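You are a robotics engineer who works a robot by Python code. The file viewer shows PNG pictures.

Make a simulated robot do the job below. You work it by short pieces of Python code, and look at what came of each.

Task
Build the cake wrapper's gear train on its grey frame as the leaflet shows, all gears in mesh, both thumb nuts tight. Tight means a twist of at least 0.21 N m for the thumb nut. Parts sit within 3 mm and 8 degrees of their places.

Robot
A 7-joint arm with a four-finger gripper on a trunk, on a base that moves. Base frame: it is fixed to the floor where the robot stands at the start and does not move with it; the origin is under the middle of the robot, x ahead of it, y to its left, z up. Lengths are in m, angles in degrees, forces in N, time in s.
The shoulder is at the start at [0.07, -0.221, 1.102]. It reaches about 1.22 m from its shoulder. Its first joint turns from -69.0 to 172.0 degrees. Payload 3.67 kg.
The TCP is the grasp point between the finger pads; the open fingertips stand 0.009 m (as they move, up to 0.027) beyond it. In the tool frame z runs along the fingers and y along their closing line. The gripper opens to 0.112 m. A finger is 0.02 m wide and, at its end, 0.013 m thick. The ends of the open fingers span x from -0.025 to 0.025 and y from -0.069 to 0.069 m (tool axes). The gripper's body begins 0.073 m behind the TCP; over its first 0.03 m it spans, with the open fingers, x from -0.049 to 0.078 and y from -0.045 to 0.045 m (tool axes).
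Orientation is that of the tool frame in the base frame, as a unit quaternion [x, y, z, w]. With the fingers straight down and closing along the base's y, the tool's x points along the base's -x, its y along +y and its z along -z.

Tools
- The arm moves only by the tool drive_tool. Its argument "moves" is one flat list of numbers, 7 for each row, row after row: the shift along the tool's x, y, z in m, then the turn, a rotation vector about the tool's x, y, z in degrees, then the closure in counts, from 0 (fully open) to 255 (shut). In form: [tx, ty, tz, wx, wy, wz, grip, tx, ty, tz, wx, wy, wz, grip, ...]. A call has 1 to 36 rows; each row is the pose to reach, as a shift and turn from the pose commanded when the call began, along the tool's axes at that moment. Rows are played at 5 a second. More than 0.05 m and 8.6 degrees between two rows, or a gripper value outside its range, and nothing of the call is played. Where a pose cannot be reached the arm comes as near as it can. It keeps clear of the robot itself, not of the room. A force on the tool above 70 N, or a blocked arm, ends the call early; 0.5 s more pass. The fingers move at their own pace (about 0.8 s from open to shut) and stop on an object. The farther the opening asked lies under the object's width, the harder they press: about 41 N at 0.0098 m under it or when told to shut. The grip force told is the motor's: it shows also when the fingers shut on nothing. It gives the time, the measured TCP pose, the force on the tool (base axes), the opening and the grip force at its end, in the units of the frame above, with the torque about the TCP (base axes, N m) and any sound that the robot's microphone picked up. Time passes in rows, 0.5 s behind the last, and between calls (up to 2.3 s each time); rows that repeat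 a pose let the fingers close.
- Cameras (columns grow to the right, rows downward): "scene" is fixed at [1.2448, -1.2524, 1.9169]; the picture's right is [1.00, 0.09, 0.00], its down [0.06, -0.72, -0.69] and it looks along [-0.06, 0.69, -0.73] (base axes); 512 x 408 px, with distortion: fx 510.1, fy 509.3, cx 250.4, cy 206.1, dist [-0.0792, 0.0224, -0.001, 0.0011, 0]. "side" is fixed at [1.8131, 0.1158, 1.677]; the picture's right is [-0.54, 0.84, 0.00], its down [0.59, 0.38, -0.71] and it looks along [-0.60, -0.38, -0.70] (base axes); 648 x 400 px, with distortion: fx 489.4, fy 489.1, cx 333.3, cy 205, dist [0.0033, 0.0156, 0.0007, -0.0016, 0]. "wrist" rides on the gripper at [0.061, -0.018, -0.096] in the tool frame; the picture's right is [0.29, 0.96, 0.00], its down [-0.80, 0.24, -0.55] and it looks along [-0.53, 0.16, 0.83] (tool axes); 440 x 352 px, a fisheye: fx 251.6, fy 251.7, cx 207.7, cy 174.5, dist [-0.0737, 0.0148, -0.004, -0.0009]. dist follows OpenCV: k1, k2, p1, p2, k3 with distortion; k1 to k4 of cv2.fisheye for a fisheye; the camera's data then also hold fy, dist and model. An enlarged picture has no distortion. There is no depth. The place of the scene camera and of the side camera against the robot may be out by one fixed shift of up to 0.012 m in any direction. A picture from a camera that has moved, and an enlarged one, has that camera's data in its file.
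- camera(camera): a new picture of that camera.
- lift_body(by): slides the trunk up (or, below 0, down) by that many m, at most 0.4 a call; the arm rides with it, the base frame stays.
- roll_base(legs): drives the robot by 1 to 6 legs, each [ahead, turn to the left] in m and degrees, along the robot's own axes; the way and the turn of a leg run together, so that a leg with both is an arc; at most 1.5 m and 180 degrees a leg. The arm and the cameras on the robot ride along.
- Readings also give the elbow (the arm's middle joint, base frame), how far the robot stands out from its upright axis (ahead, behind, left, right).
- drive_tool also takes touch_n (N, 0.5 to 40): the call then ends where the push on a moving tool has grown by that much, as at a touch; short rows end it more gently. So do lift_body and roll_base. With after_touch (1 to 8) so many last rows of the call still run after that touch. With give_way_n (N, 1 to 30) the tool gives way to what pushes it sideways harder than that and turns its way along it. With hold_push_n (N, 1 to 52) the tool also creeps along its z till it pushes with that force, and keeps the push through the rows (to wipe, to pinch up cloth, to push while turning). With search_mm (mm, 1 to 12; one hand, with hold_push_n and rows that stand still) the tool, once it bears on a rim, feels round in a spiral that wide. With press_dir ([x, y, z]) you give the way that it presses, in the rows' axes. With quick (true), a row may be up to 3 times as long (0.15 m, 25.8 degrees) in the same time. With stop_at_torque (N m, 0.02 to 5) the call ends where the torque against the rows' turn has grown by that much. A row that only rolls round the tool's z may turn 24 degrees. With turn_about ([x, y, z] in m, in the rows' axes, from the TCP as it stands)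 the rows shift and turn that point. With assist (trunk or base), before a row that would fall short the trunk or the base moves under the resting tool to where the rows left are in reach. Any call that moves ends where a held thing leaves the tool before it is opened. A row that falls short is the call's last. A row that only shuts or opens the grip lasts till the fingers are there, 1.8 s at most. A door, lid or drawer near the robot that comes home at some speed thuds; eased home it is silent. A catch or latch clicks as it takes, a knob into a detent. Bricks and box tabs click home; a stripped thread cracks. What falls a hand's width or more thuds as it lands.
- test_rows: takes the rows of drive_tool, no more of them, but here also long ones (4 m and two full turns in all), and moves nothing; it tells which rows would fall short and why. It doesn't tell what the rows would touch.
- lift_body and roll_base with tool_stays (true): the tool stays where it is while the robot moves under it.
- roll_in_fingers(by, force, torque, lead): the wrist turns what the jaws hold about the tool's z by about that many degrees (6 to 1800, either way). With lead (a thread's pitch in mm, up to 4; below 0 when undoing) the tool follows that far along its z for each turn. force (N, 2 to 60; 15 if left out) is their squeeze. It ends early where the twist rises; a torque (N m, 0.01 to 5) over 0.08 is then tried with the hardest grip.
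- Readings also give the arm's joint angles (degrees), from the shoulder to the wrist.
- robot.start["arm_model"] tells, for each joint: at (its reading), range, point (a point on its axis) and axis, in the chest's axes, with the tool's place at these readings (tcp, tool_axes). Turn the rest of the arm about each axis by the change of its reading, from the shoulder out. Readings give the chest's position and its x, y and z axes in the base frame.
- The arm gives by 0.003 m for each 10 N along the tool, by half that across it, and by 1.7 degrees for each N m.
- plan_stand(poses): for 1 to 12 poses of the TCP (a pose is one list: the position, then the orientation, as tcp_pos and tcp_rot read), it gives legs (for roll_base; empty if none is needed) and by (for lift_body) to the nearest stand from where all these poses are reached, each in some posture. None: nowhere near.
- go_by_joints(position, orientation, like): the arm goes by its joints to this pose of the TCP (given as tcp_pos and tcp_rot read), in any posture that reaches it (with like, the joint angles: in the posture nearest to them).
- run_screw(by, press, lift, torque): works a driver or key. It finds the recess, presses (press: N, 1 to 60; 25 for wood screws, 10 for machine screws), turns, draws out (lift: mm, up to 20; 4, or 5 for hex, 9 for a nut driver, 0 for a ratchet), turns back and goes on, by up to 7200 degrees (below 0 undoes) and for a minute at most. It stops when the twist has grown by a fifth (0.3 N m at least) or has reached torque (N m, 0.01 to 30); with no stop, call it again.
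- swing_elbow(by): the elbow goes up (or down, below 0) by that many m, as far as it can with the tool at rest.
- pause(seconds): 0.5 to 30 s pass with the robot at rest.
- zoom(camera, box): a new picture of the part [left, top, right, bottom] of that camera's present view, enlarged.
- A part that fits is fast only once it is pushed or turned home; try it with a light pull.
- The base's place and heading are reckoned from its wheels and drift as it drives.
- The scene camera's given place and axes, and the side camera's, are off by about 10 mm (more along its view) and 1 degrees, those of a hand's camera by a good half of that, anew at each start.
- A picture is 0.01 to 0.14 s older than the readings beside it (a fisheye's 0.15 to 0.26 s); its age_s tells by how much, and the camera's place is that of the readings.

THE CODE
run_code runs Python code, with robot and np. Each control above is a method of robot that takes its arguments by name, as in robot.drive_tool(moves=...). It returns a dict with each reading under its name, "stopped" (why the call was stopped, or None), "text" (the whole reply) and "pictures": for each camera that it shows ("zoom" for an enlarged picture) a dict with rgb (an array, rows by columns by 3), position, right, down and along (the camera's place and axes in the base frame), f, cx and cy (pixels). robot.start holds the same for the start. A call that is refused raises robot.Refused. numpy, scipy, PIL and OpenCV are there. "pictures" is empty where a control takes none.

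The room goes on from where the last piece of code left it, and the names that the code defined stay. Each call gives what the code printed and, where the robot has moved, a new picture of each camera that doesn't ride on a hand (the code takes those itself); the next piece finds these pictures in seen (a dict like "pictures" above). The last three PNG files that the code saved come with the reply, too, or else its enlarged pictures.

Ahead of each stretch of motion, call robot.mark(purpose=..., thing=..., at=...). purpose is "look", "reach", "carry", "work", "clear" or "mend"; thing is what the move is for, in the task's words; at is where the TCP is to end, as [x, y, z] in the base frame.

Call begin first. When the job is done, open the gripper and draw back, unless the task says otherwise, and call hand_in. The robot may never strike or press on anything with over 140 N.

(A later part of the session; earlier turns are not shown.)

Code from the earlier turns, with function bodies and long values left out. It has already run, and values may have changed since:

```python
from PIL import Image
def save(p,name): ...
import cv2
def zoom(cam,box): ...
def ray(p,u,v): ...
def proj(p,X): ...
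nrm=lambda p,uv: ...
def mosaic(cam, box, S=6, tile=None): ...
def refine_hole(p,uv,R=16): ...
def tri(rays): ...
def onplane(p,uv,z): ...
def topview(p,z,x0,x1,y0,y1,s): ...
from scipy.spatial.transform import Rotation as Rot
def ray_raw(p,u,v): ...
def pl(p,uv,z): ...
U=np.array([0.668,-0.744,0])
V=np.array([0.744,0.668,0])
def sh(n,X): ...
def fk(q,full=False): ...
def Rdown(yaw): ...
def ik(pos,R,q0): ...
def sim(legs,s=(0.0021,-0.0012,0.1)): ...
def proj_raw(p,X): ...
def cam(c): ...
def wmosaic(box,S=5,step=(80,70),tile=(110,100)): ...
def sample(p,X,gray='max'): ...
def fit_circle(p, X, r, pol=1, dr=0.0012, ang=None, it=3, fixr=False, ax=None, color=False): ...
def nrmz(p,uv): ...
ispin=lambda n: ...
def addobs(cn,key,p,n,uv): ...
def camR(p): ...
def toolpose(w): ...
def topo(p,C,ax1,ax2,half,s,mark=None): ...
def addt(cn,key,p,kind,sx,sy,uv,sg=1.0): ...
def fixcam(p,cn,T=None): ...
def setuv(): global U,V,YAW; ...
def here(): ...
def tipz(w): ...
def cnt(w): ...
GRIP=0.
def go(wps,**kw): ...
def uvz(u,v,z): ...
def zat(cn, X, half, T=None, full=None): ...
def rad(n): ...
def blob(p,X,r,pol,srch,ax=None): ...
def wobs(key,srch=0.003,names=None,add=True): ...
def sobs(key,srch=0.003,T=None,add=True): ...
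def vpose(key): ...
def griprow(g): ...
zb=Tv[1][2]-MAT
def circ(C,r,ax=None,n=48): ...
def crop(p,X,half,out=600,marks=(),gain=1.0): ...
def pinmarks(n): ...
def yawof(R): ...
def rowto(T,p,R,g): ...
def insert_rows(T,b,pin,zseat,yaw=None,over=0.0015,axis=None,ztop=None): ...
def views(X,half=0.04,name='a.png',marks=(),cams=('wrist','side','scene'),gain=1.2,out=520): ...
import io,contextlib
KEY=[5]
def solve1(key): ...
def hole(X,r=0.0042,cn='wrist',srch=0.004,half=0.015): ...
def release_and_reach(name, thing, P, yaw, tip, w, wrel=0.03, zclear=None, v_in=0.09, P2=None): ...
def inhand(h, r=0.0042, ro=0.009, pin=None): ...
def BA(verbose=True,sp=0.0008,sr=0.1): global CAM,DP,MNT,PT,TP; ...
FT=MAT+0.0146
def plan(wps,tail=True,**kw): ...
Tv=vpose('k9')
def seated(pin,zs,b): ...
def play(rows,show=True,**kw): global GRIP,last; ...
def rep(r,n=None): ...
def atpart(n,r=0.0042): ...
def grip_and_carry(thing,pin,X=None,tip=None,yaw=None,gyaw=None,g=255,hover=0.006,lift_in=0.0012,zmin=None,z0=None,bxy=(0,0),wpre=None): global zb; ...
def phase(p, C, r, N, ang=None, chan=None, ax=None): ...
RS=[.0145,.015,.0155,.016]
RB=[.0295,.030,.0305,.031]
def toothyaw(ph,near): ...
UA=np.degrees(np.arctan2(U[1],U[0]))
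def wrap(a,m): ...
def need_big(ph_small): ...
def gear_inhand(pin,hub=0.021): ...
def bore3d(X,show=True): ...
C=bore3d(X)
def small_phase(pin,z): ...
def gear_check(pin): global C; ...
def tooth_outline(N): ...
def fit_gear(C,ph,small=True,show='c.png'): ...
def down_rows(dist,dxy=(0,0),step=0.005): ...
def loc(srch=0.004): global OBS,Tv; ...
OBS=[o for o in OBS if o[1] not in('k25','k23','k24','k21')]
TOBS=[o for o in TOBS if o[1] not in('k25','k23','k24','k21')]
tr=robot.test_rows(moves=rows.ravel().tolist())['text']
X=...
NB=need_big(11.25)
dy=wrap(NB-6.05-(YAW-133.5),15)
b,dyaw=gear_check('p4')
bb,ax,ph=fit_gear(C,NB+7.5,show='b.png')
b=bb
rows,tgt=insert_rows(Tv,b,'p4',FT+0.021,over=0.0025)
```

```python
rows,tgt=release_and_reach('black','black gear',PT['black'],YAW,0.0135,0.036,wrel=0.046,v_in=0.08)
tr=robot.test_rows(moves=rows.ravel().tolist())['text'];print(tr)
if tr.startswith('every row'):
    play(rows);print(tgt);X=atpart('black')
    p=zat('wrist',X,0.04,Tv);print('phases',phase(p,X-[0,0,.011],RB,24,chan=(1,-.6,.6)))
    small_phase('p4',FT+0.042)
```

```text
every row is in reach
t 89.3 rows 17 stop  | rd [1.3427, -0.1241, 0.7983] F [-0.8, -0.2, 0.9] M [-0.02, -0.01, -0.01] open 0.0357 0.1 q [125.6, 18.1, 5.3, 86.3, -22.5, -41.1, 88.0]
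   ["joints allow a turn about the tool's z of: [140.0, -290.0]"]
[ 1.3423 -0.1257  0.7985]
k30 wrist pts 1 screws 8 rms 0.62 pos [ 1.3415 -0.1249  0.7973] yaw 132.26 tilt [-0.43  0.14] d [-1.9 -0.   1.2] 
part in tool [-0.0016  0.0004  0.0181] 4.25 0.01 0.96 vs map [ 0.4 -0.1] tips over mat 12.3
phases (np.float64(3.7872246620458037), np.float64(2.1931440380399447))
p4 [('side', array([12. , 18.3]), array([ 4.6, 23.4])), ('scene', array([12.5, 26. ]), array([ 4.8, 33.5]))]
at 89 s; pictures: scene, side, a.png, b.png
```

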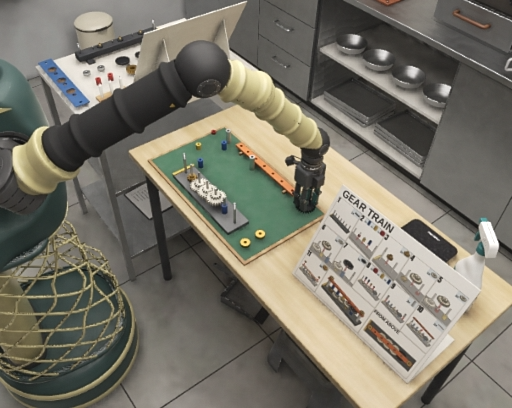

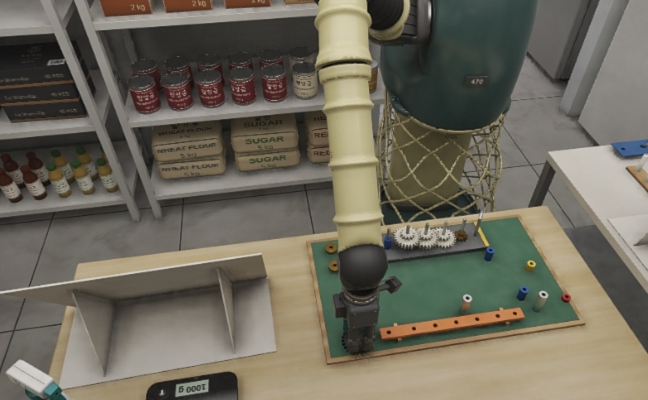

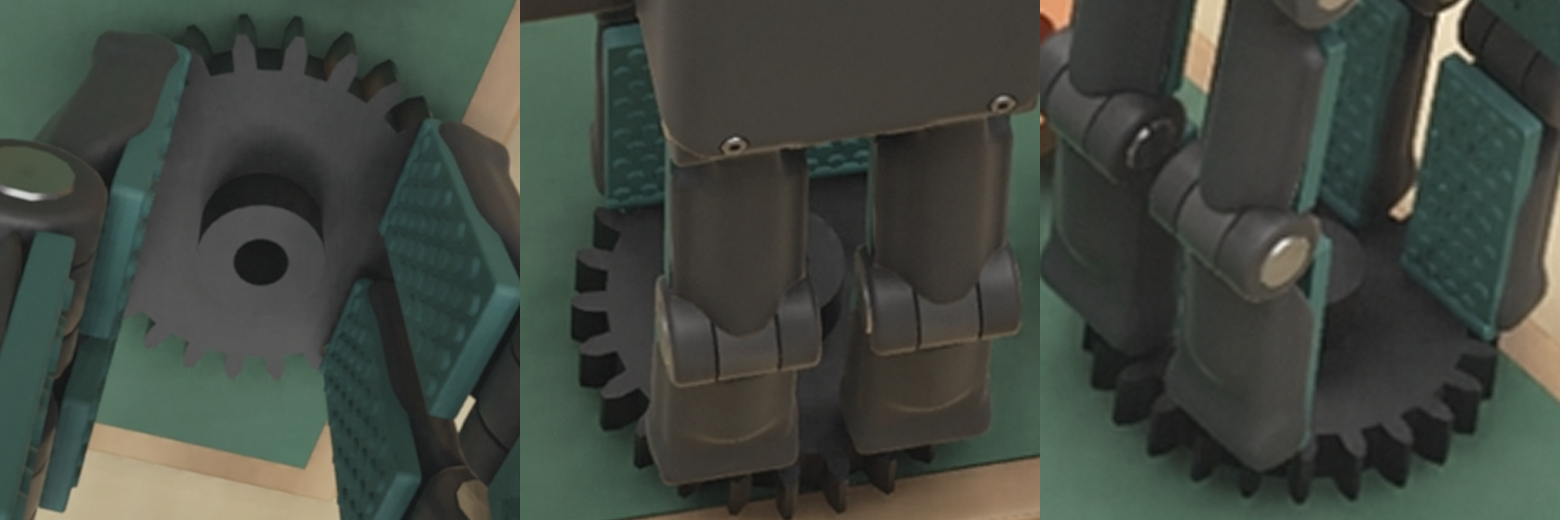

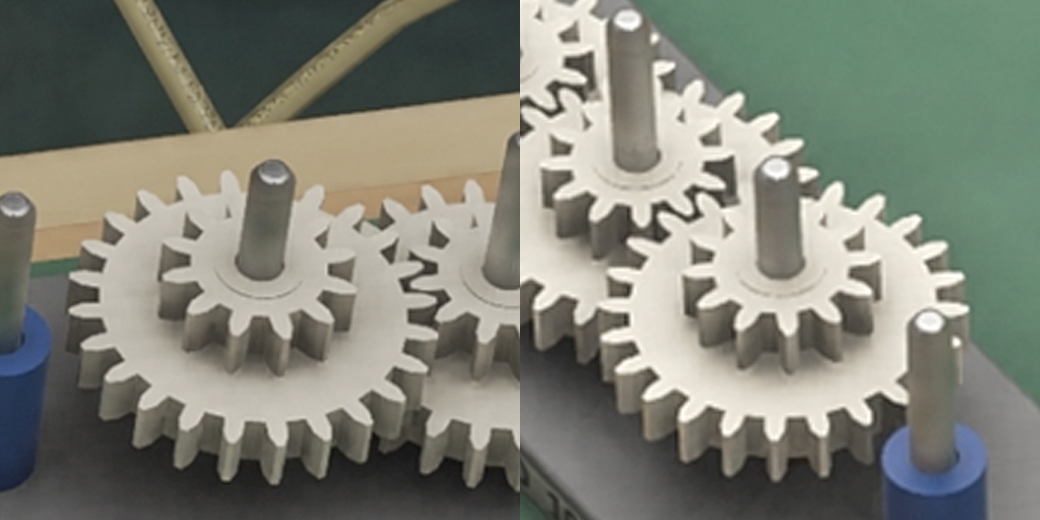

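```python
NB=need_big(12.2);dy=wrap(NB-3.75,15);print(NB,dy)
grip_and_carry('black gear','p5',X=X,tip=0.0125,gyaw=YAW,g=235,lift_in=0.001,hover=0.007,zmin=PT['p6'][2]+0.007+0.039,yaw=YAW+dy)
loc();b=inhand(0.021,ro=0.010,pin='p5')
C=Tv[1]+Tv[0]@(b-[0,0,.021])
for cn in('wrist','side','scene'):
    p=zat(cn,C,0.04,Tv);print(cn,phase(p,C-[0,0,.011],RB,24,chan=(1,-.6,.6)))
p=zat('wrist',C,0.04,Tv)
ims=[topo(zat(cn,C,0.04,Tv),C-[0,0,.011],U,-V,(.04,.04),.00015) for cn in('wrist','side','scene')]
for im in ims:
    for k in range(24):
        a=np.radians(NB+15*k-UA);cv2.circle(im,(int(round((.04+.031*np.cos(a))/.00015)),int(round((.04-.031*np.sin(a))/.00015))),2,(255,0,0),-1)
Image.fromarray((255*(np.hstack(ims)/255.)**.7).astype(np.uint8)).save('b.png')
```

```text
4.33712566196418 0.5871256619641798
t 92.8 rows 16 stop  | rd [1.0943, -0.1871, 0.8821] F [0.3, -0.2, 0.2] M [-0.06, -0.01, 0.01] open 0.016 26.9 q [149.7, 11.1, 0.6, 125.5, -23.8, -25.3, 99.0]
   ["joints allow a turn about the tool's z of: [130.0, -310.0]"]
target [ 1.0949 -0.189   0.8825] zb 0.0383
k31 wrist pts 8 screws 7 rms 0.49 pos [ 1.0946 -0.1882  0.8823] yaw 132.25 tilt [0.33 0.16] d [ 0.1 -0.7 -0. ] 
hole [ 0.0001 -0.      0.0173] 4.22 0.013 0.87 -> top [-0.0002  0.0001  0.0178] expected z 0.0173
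pin in tool [-0.0006 -0.0006  0.0451] b [-0.0002  0.0001  0.0388]
wrist (np.float64(11.31807723919876), np.float64(0.05437155719604393))
side (np.float64(4.228333773025779), np.float64(2.814098909621109))
scene (np.float64(4.588795460874145), np.float64(4.1494100584683755))
at 93 s; pictures: scene, side, a.png, b.png
```

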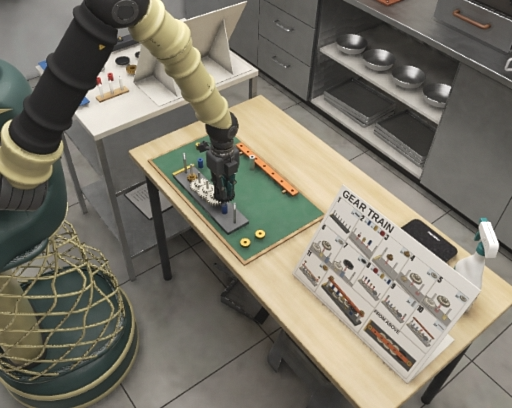

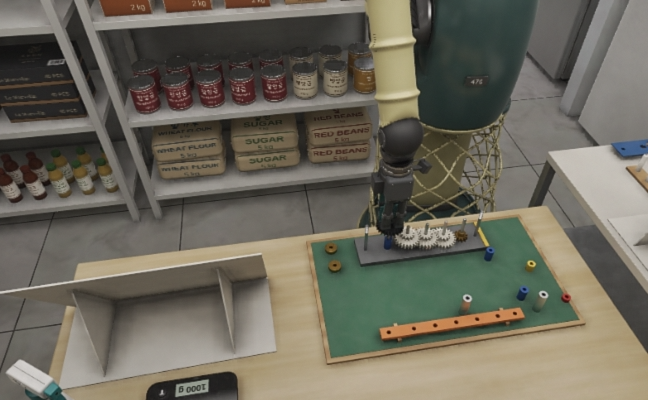

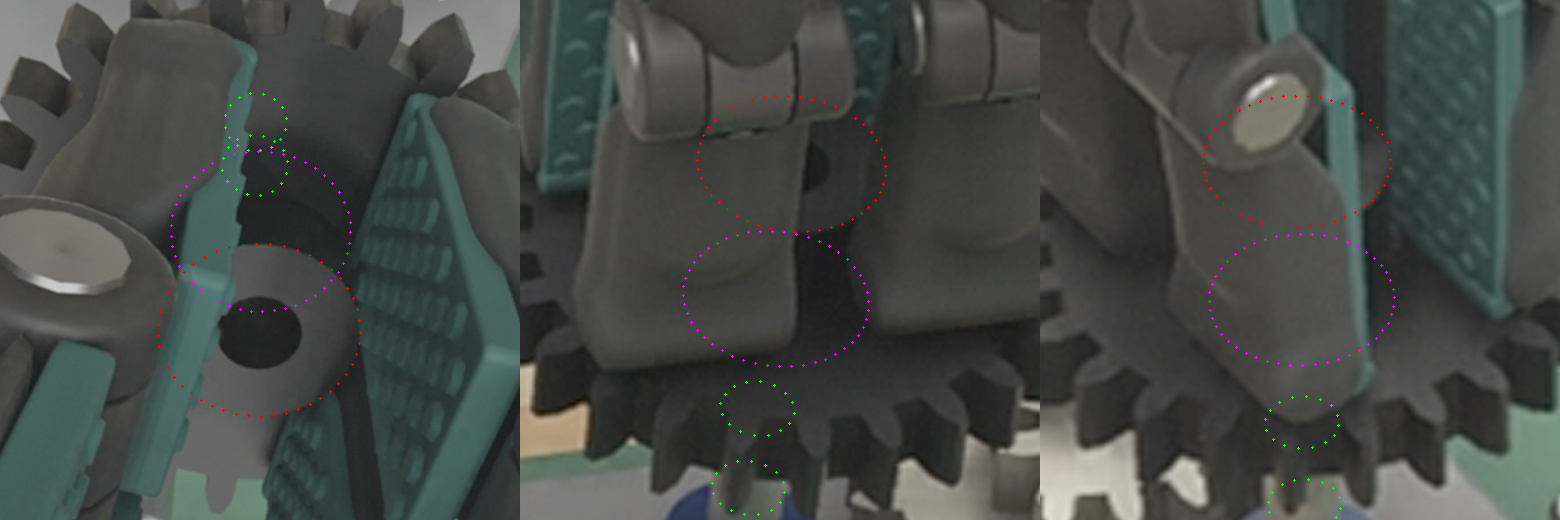

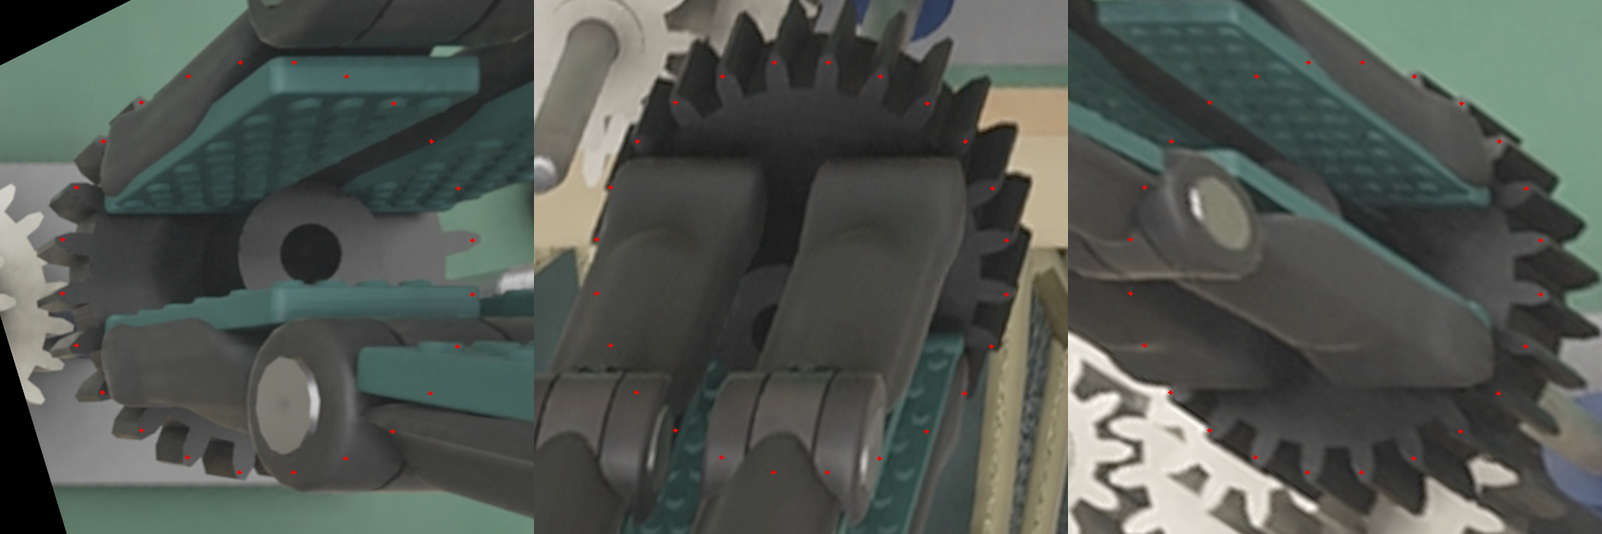

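```python
def insert_rows(T,b,pin,zseat,yaw=None,over=0.0025,ztop=None,level=0.6,P=None):
    Rt=Rdown(yawof(T[0]) if yaw is None else yaw)
    tl=np.degrees(np.hypot(*T[0][:2,2]))
    R1=Rot.from_rotvec(level*Rot.from_matrix(Rt@T[0].T).as_rotvec()).as_matrix()@T[0] if yaw is None else Rt
    P=PT[pin] if P is None else P;z0=(T[1]+T[0]@b)[2];ztop=P[2] if ztop is None else ztop
    z1=min(z0,max(ztop+0.0045,z0-0.003));zs=[z1,min(z1-0.0005,max(ztop+0.0015,z1-0.004))]
    zs+=list(np.linspace(zs[1],zseat-over,int(np.ceil((zs[1]-zseat+over)/0.0048))+1)[1:])
    return np.array([rowto(T,np.r_[P[:2],z]-R1@b,R1,GRIP) for z in zs]),np.r_[P[:2],zseat]-R1@b
rows,tgt=insert_rows(Tv,b,'p5',FT+0.0315)
robot.mark(purpose='carry',thing='black gear',at=tgt.tolist())
play(rows,touch_n=8);print(tgt)
seated('p5',FT+0.0315,b)
```

```text
t 95.6 rows 10 stop stopped in row 10: the force on the tool changed by as much as was asked; the commanded pose now lies on the r | rd [1.0943, -0.1892, 0.8416] F [-2.0, -0.1, 1.5] M [-0.01, 0.03, -0.01] open 0.016 27.3 q [145.3, 10.0, -0.1, 125.4, -23.7, -20.7, 98.8]
   ["joints allow a turn about the tool's z of: [140.0, -310.0]"]
[ 1.0946 -0.1889  0.8431]
k32 wrist pts 6 screws 7 rms 0.44 pos [ 1.0948 -0.1889  0.8429] yaw 132.25 tilt [0.3  0.12] d [ 0.3 -0.2  1.6] 
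underside over seat -0.3 mm xy [0.4 0. ]
at 96 s; pictures: scene, side, a.png
```

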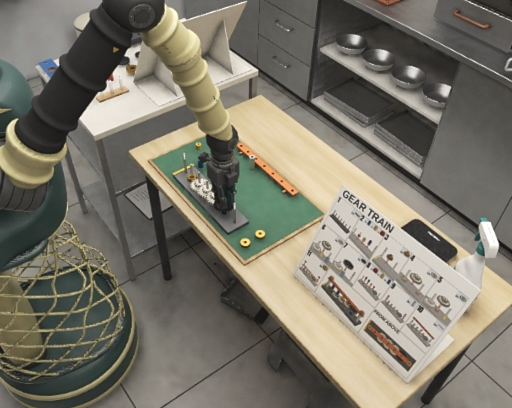

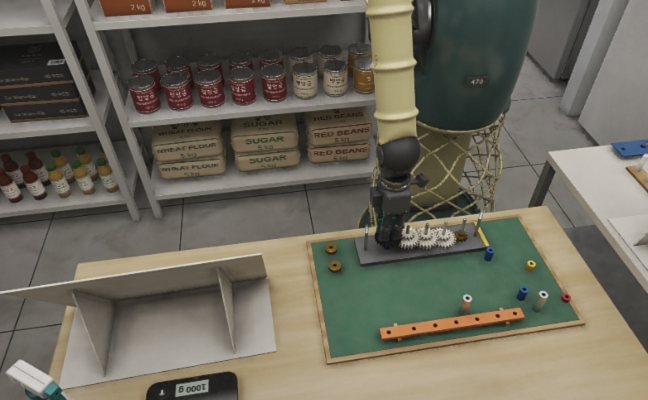

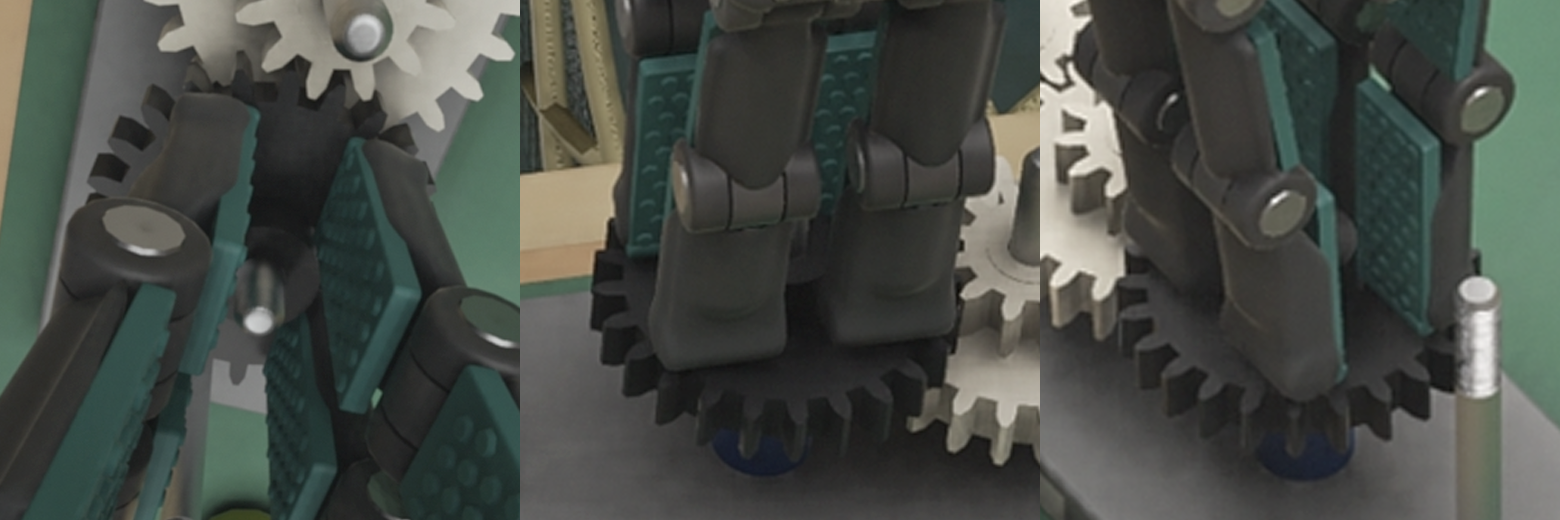

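```python
sc_=fixcam(cam('scene'),'scene');sd_=fixcam(cam('side'),'side')
Xc=tri([(sc_['position'],ray_raw(sc_,97,135)),(sd_['position'],ray_raw(sd_,548,152))])[0]
for nm,X_ in(('corner',Xc),('back corner',pl(sc_,(257,70),Xc[2])),('edge',pl(sd_,(648,287),Xc[2])),('stand',pl(sc_,(158,105),Xc[2]))): print(nm,np.round([(X_-PT['p0'])@U,(X_-PT['p0'])@V,X_[2]],3))
yw=YAW+10
rows,tgt=release_and_reach('redA','red spacer',PT['redA'],yw,0.0048,0.034,wrel=0.032,v_in=0.07)
tr=robot.test_rows(moves=rows.ravel().tolist())['text'];print(tr,len(rows))
```

```text
corner [-0.256 -0.183  0.854]
back corner [-0.261  0.494  0.854]
edge [-0.25   0.256  0.854]
stand [-0.282  0.066  0.854]
every row is in reach 20
at 96 s; pictures: scene, side
```

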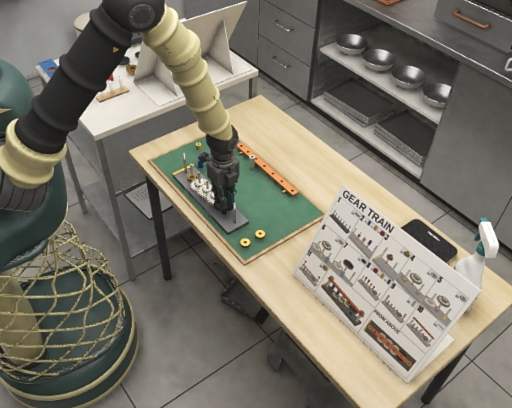

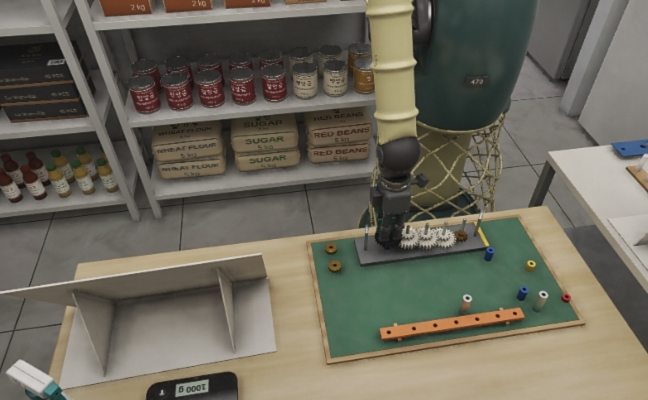

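```python
rows,tgt=release_and_reach('redA','red spacer',PT['redA'],YAW,0.0048,0.034,wrel=0.032,v_in=0.07)
play(rows);print(tgt);X=atpart('redA')
views(np.r_[PT['p4'][:2],FT+0.03],0.09,'b.png',cams=('side','scene'),out=700)
```

```text
t 100.1 rows 20 stop  | rd [1.0049, 0.2099, 0.7888] F [-0.5, 0.5, -0.6] M [0.01, -0.03, -0.01] open 0.0339 0.0 q [127.3, -15.7, 21.1, 90.1, -12.6, -37.0, 117.7]
   ["joints allow a turn about the tool's z of: [20.0, -320.0]"]
[1.0072 0.209  0.7898]
k33 wrist pts 3 screws 6 rms 0.55 pos [1.006  0.2082 0.7885] yaw 132.13 tilt [-0.33 -0.23] d [ 0.7 -1.  -0.3] 
part in tool [0.     0.0019 0.0195] 4.23 0.009 0.96 vs map [-0.   0.3] tips over mat 3.5
at 100 s; pictures: scene, side, a.png, b.png
```

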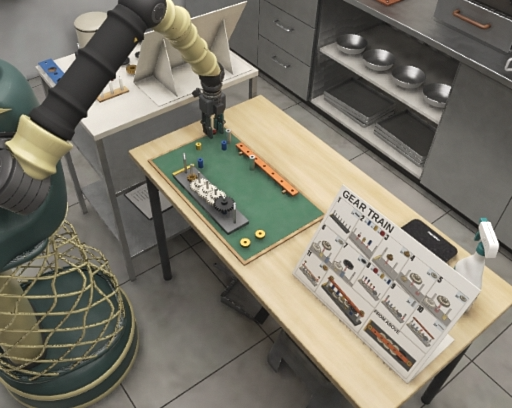

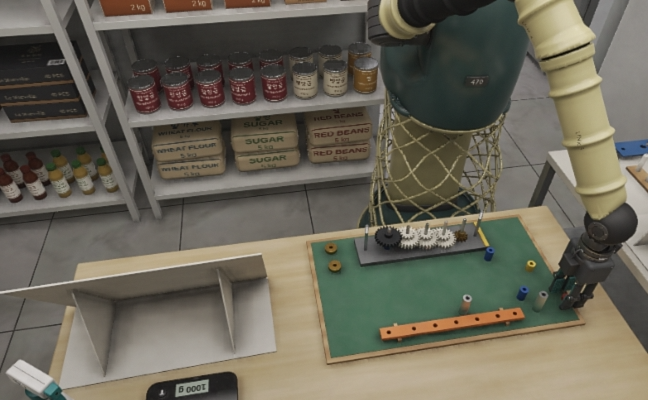

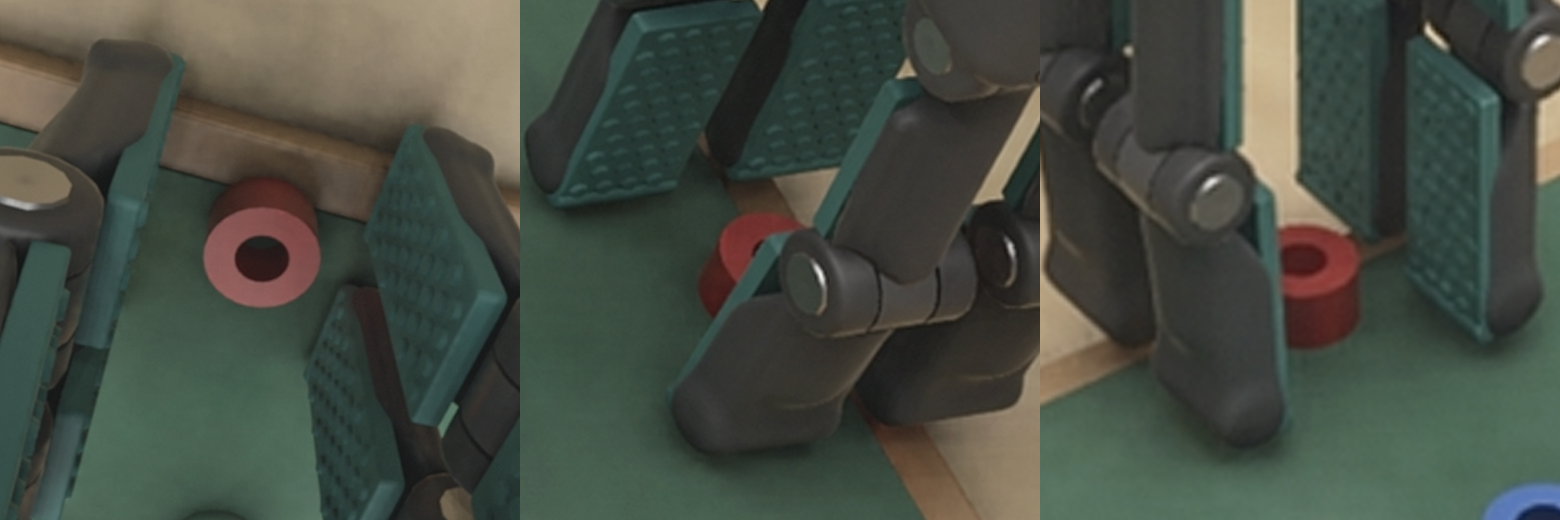

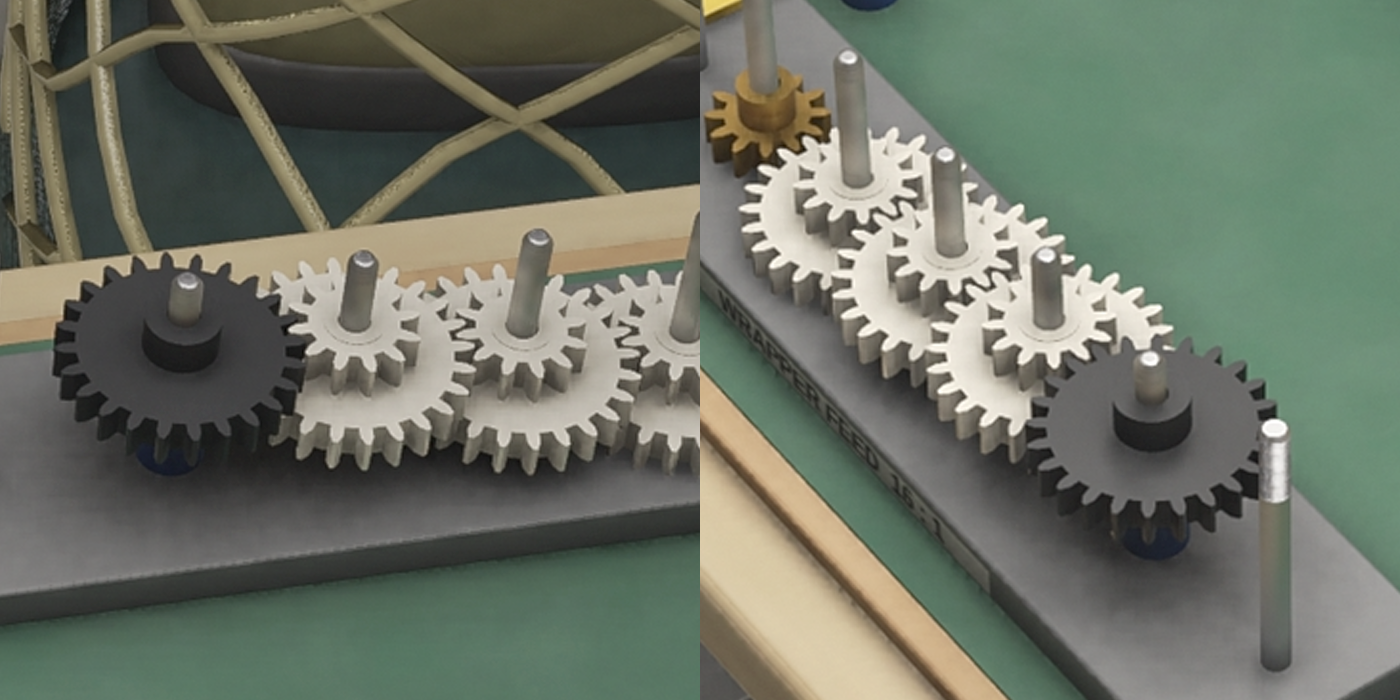

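```python
grip_and_carry('red spacer','p4',X=X,tip=0.0037,g=236,lift_in=0.002,hover=0.007)
loc()
def inhand_red(pin):
    R,t=Tv;Xt=t+R@[0,0,zb-0.0105];p=zat('wrist',Xt,0.02,Tv)
    X1,rr,e=fit_circle(p,Xt,.0089,color=True,dr=.002,ang=YAW+np.r_[-150:15:5],fixr=True,it=4)
    c=MNT[1];d=R.T@(X1-t)-c;top=c+d*(-0.0002-c[0])/d[0];print('rim',R.T@(X1-t),round(e,3),'top',top)
    b=top+[0,0,.0105];print('pin in tool',R.T@(PT[pin]-t))
    mk=[(circ(t+R@top,.009),(255,255,0)),(circ(t+R@top,.0043),(255,255,0)),(circ(t+R@b,.009),(255,0,255))]+[(circ(PT[pin]-[0,0,d_],.004,n=16),(0,255,0)) for d_ in(.012,.02)]
    views(t+R@(b-[0,0,.006]),.028,marks=mk,gain=1.4);return b
b=inhand_red('p4');print(b)
```

```text
t 104.0 rows 18 stop  | rd [1.0634, -0.1545, 0.8728] F [0.3, 0.4, 0.1] M [0.02, -0.02, -0.03] open 0.0141 21.6 q [148.2, 8.3, 4.7, 126.5, -24.5, -23.9, 105.1]
   ["joints allow a turn about the tool's z of: [120.0, -320.0]"]
target [ 1.0643 -0.1551  0.8728] zb 0.02850000000000008
k34 wrist pts 9 screws 6 rms 0.80 pos [ 1.0644 -0.1541  0.8725] yaw 131.70 tilt [0.25 0.14] d [-0.3  1.1 -1.5] 
rim [ 0.001  -0.0002  0.018 ] 0.041 top [-0.0002  0.0001  0.02  ]
pin in tool [-0.0006 -0.0009  0.0352]
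[-0.0002  0.0001  0.0305]
at 104 s; pictures: scene, side, a.png
```

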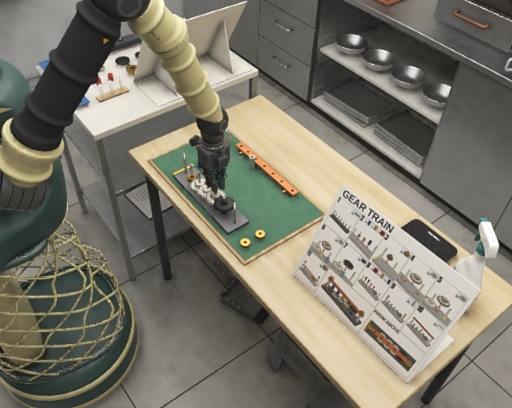

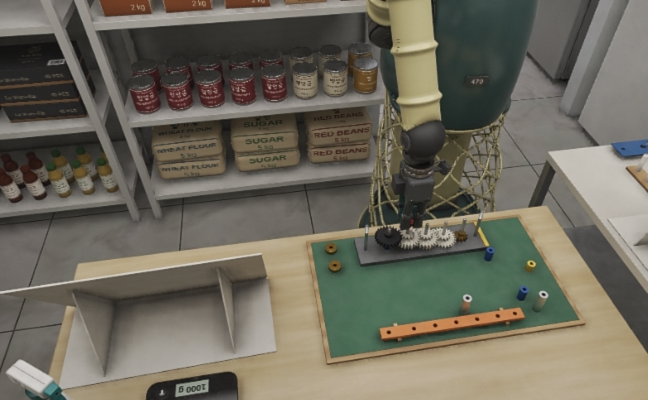

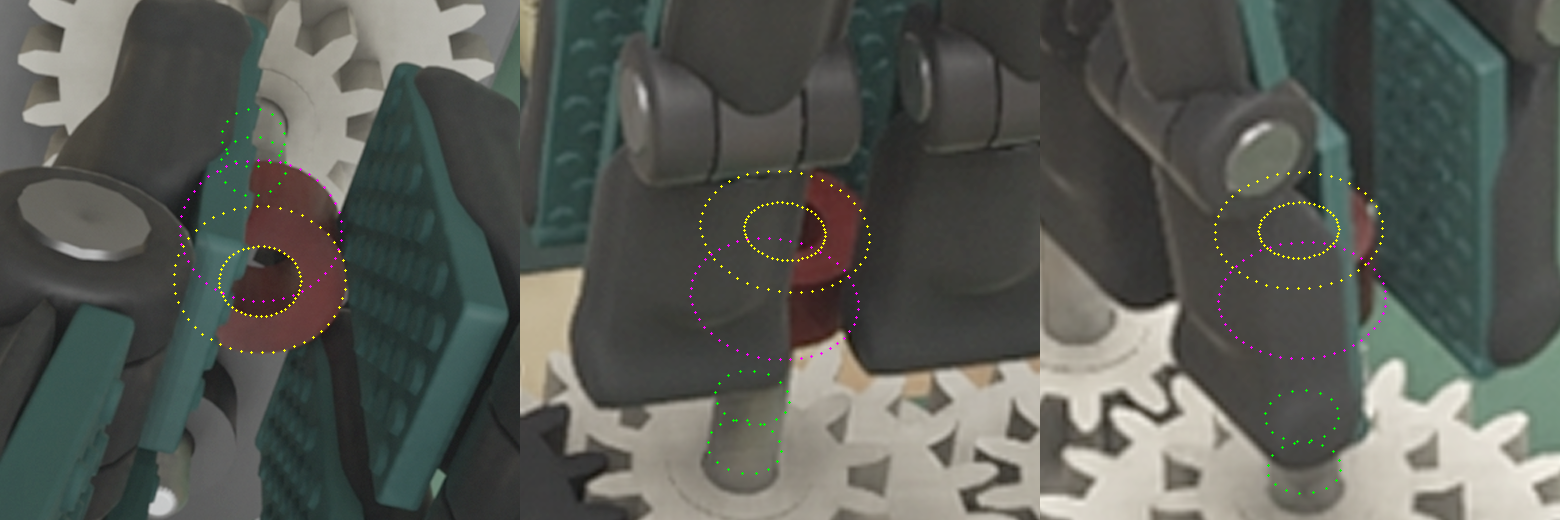

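```python
loc();b=inhand_red('p4');print(b)
key='k%d'%KEY[0];print(sobs(key,T=Tv,add=False))
```

```text
k35 wrist pts 8 screws 6 rms 0.81 pos [ 1.0644 -0.1541  0.8725] yaw 131.71 tilt [0.26 0.13] d [-0.3  1.1 -1.5] 
rim [ 0.001  -0.0002  0.018 ] 0.039 top [-0.0002  0.0001  0.02  ]
pin in tool [-0.0006 -0.0009  0.0352]
[-0.0002  0.0001  0.0305]
[('sc', [0.5, 0.4], 0.3), ('sc', [0.5, 0.4], 0.37), ('sc', [0.5, 0.4], 0.18), ('sc', [0.7, 0.7], 0.51), ('si', [0.0, 0.1], 0.63), ('si', [0.0, 0.1], 0.63), ('si', [-0.2, -0.2], 0.61), ('si', [-0.1, -0.1], 0.65)]
at 104 s; pictures: a.png
```

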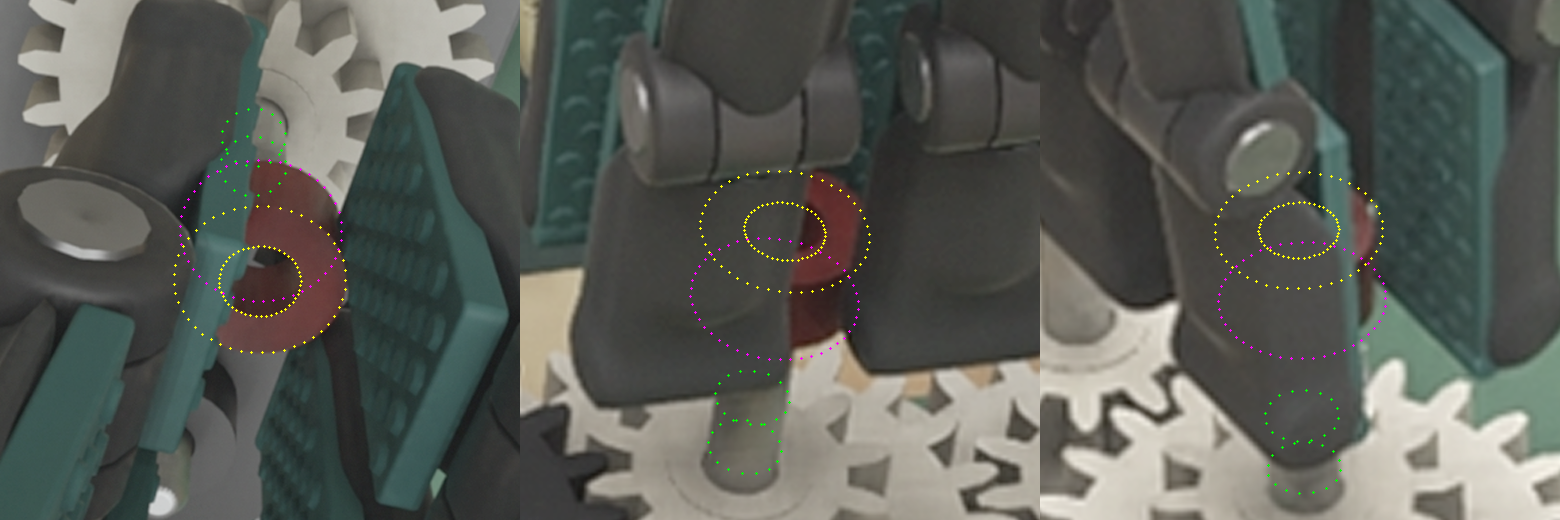

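```python
b=np.array([0.0004,-0.0002,0.0294])
rows,tgt=insert_rows(Tv,b,'p4',FT+0.042)
robot.mark(purpose='carry',thing='red spacer',at=tgt.tolist())
play(rows,touch_n=7);print(tgt)
seated('p4',FT+0.042,b)
```

```text
t 106.4 rows 8 stop stopped in row 8: the force on the tool changed by as much as was asked; the commanded pose now lies on the ro | rd [1.0637, -0.1552, 0.8439] F [0.0, 0.3, 1.4] M [0.04, -0.01, -0.02] open 0.0141 21.4 q [145.1, 7.3, 3.9, 126.4, -24.4, -20.4, 104.9]
   ["joints allow a turn about the tool's z of: [120.0, -320.0]"]
[ 1.0647 -0.1552  0.8442]
k36 wrist pts 7 screws 7 rms 0.51 pos [ 1.0643 -0.1557  0.8437] yaw 131.73 tilt [0.16 0.  ] d [0.1 1.  0.3] 
underside over seat -0.5 mm xy [-0.3 -0.5]
at 106 s; pictures: scene, side, a.png
```

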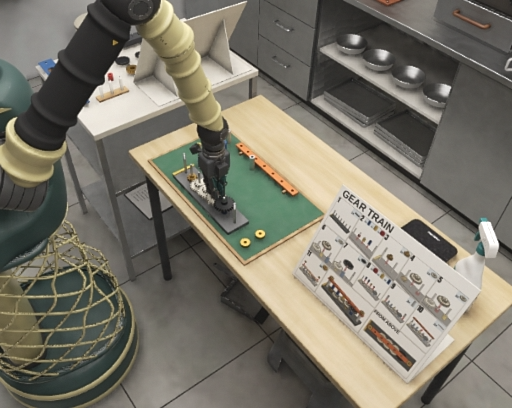

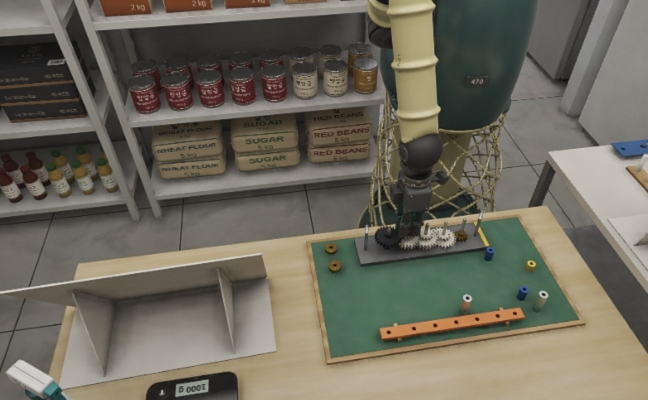

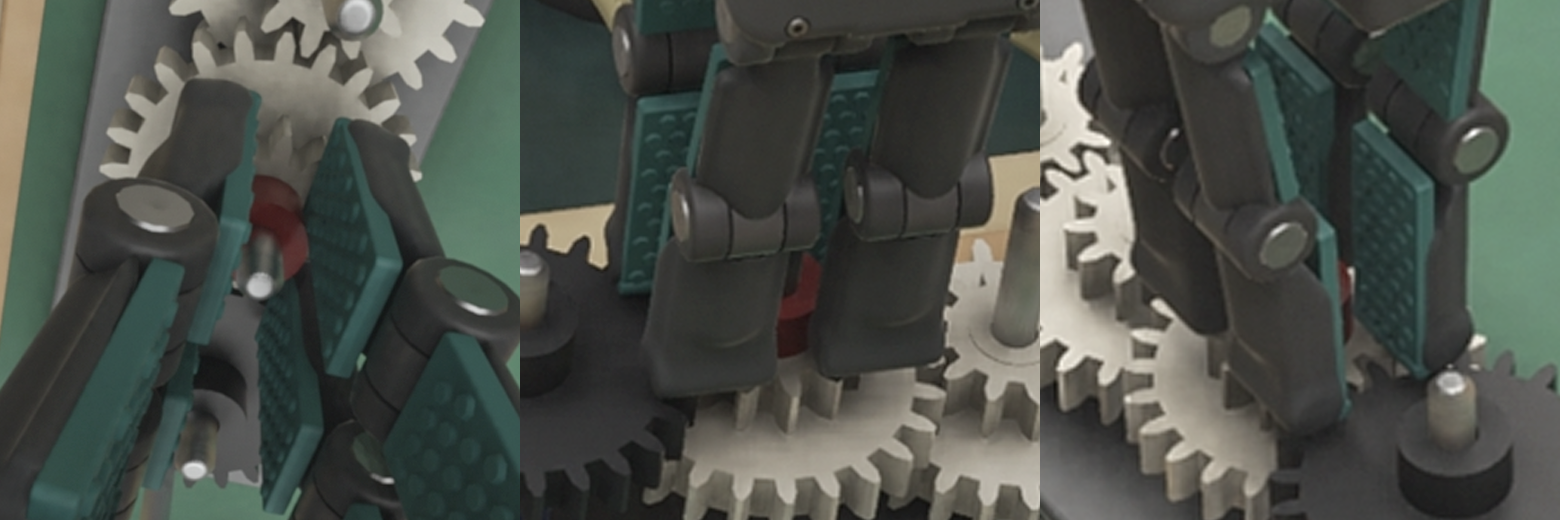

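```python
rows,tgt=release_and_reach('yelA','yellow spacer',PT['yelA'],YAW,0.0105,0.034,v_in=0.08)
play(rows);print(tgt);X=atpart('yelA')
```

```text
t 110.3 rows 17 stop  | rd [0.9636, 0.1175, 0.7966] F [-0.8, -0.4, 0.0] M [0.0, 0.02, 0.02] open 0.0331 0.0 q [134.4, -13.8, 21.0, 106.7, -12.3, -27.0, 117.7]
   ["joints allow a turn about the tool's z of: [20.0, -330.0]"]
[0.9666 0.1171 0.7955]
k37 wrist pts 1 screws 7 rms 0.35 pos [0.9657 0.1156 0.7965] yaw 132.24 tilt [-0.2   0.11] d [-0.4 -1.4 -0.2] 
part in tool [0.0003 0.0017 0.0171] 4.24 0.013 0.95 vs map [ 0.1 -0.2] tips over mat 11.5
at 110 s; pictures: scene, side, a.png
```

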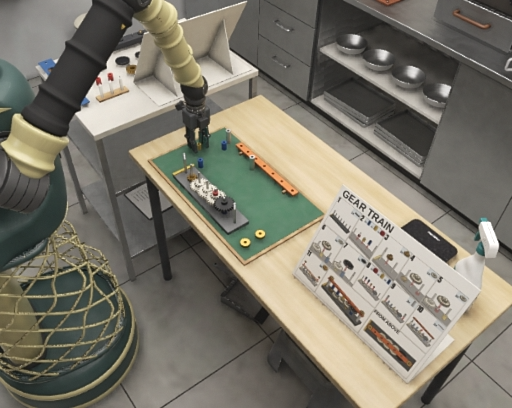

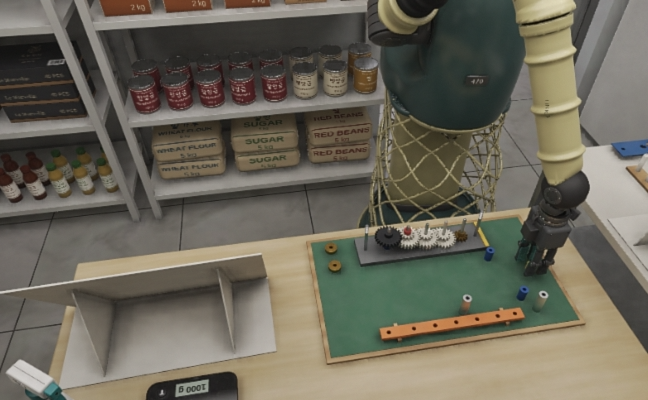

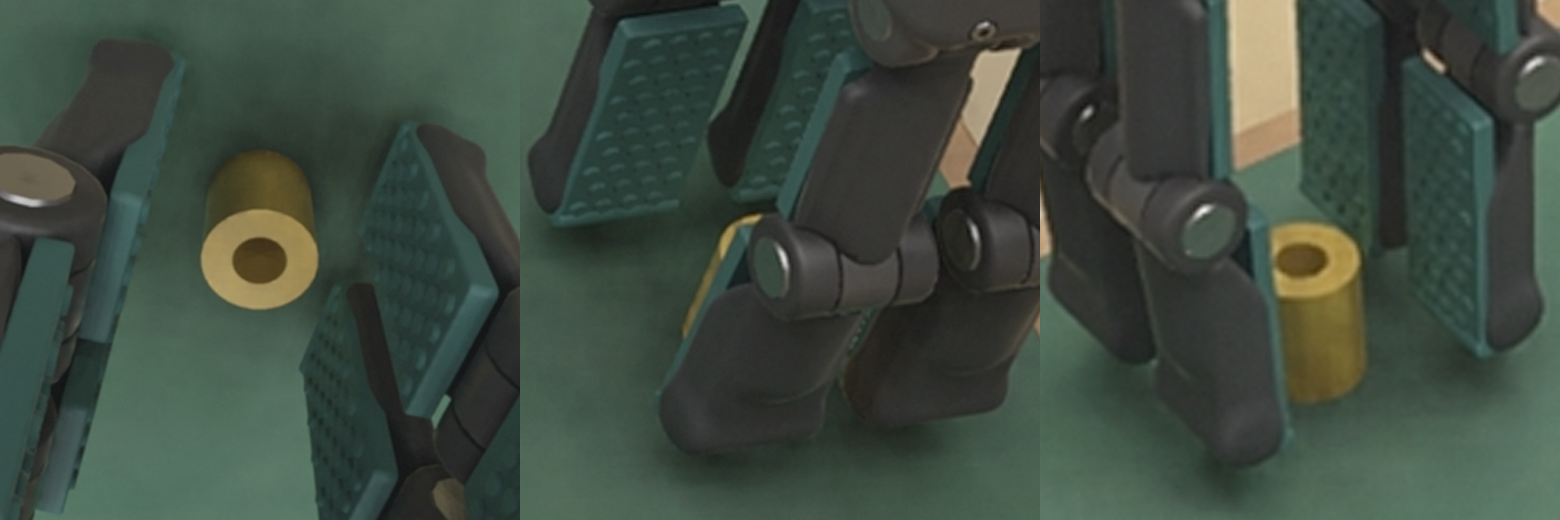

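```python
grip_and_carry('yellow spacer','p3',X=X,tip=0.0105,g=245,lift_in=0.001,hover=0.007)
loc();b=inhand(0.021,pin='p3')
```

```text
t 113.6 rows 15 stop  | rd [1.0321, -0.1197, 0.8805] F [0.0, 0.0, 0.1] M [0.02, -0.05, -0.02] open 0.0127 34.9 q [148.8, 4.5, 8.4, 126.9, -20.8, -24.2, 106.9]
   ["joints allow a turn about the tool's z of: [110.0, -320.0]"]
target [ 1.0339 -0.1211  0.8805] zb 0.0363
k38 wrist pts 10 screws 6 rms 0.57 pos [ 1.0333 -0.1201  0.8801] yaw 131.76 tilt [-0.05 -0.31] d [-0.4  2.   1.6] 
hole [0.     0.0001 0.0153] 4.22 0.025 0.84 -> top [-0.0002  0.0002  0.0157] expected z 0.015299999999999998
pin in tool [-0.001  -0.      0.0428] b [-0.0002  0.0002  0.0367]
at 114 s; pictures: scene, side, a.png
```

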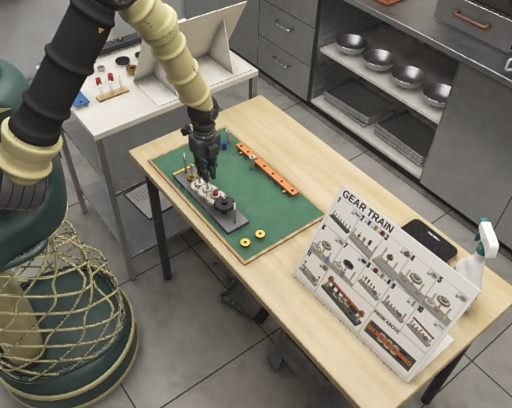

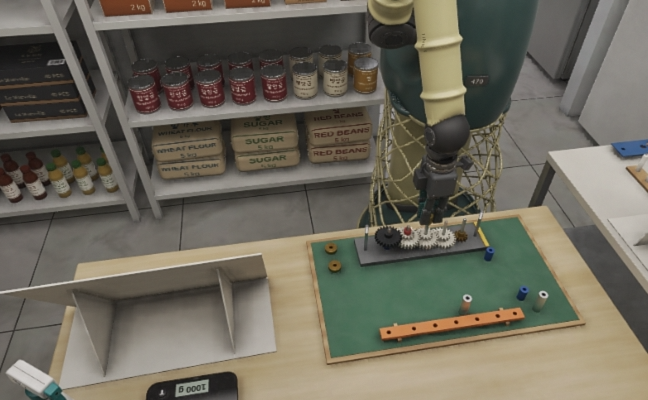

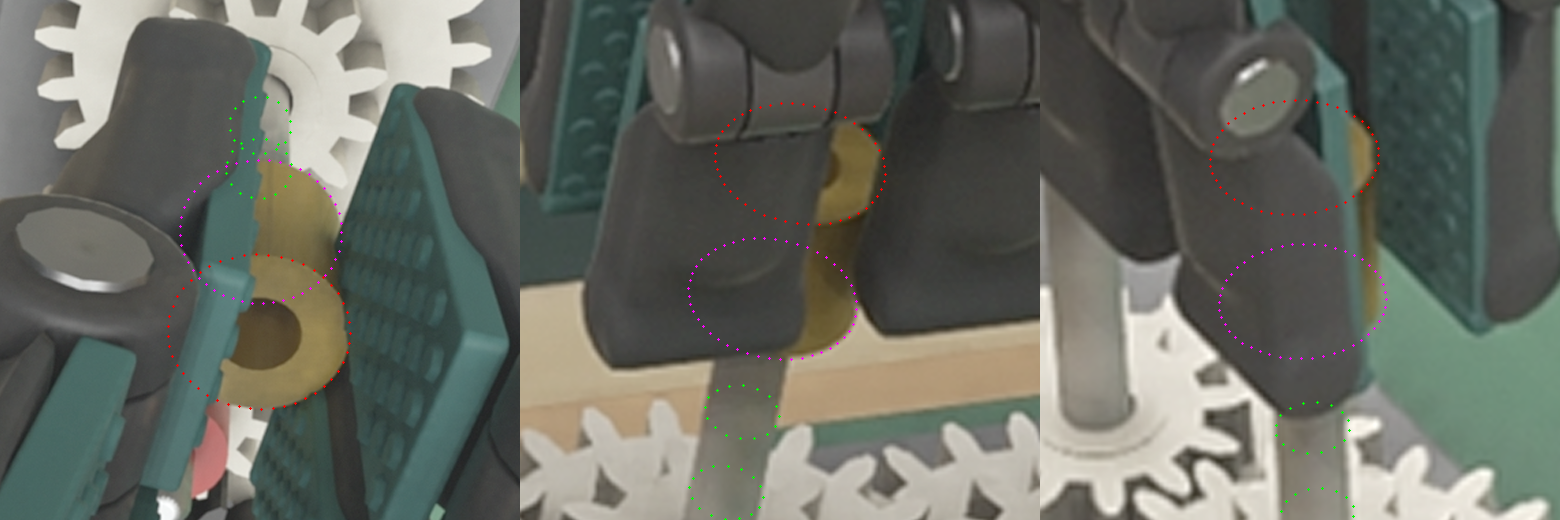

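```python
b=np.array([0.0,0.0,0.0364])
rows,tgt=insert_rows(Tv,b,'p3',FT+0.0315)
robot.mark(purpose='carry',thing='yellow spacer',at=tgt.tolist())
play(rows,touch_n=7);print(tgt)
seated('p3',FT+0.0315,b)
```

```text
t 116.0 rows 10 stop  | rd [1.0334, -0.12, 0.8402] F [-0.8, -0.5, 4.1] M [-0.06, 0.04, 0.0] open 0.0127 35.3 q [144.5, 3.2, 7.3, 126.8, -20.7, -19.2, 106.6]
   ["joints allow a turn about the tool's z of: [110.0, -320.0]"]
[ 1.0339 -0.121   0.8407]
k39 wrist pts 9 screws 6 rms 0.63 pos [ 1.0342 -0.1213  0.8402] yaw 131.80 tilt [0.09 0.03] d [ 0.  -0.5  0.5] 
underside over seat -0.5 mm xy [ 0.4 -0.1]
at 116 s; pictures: scene, side, a.png
```

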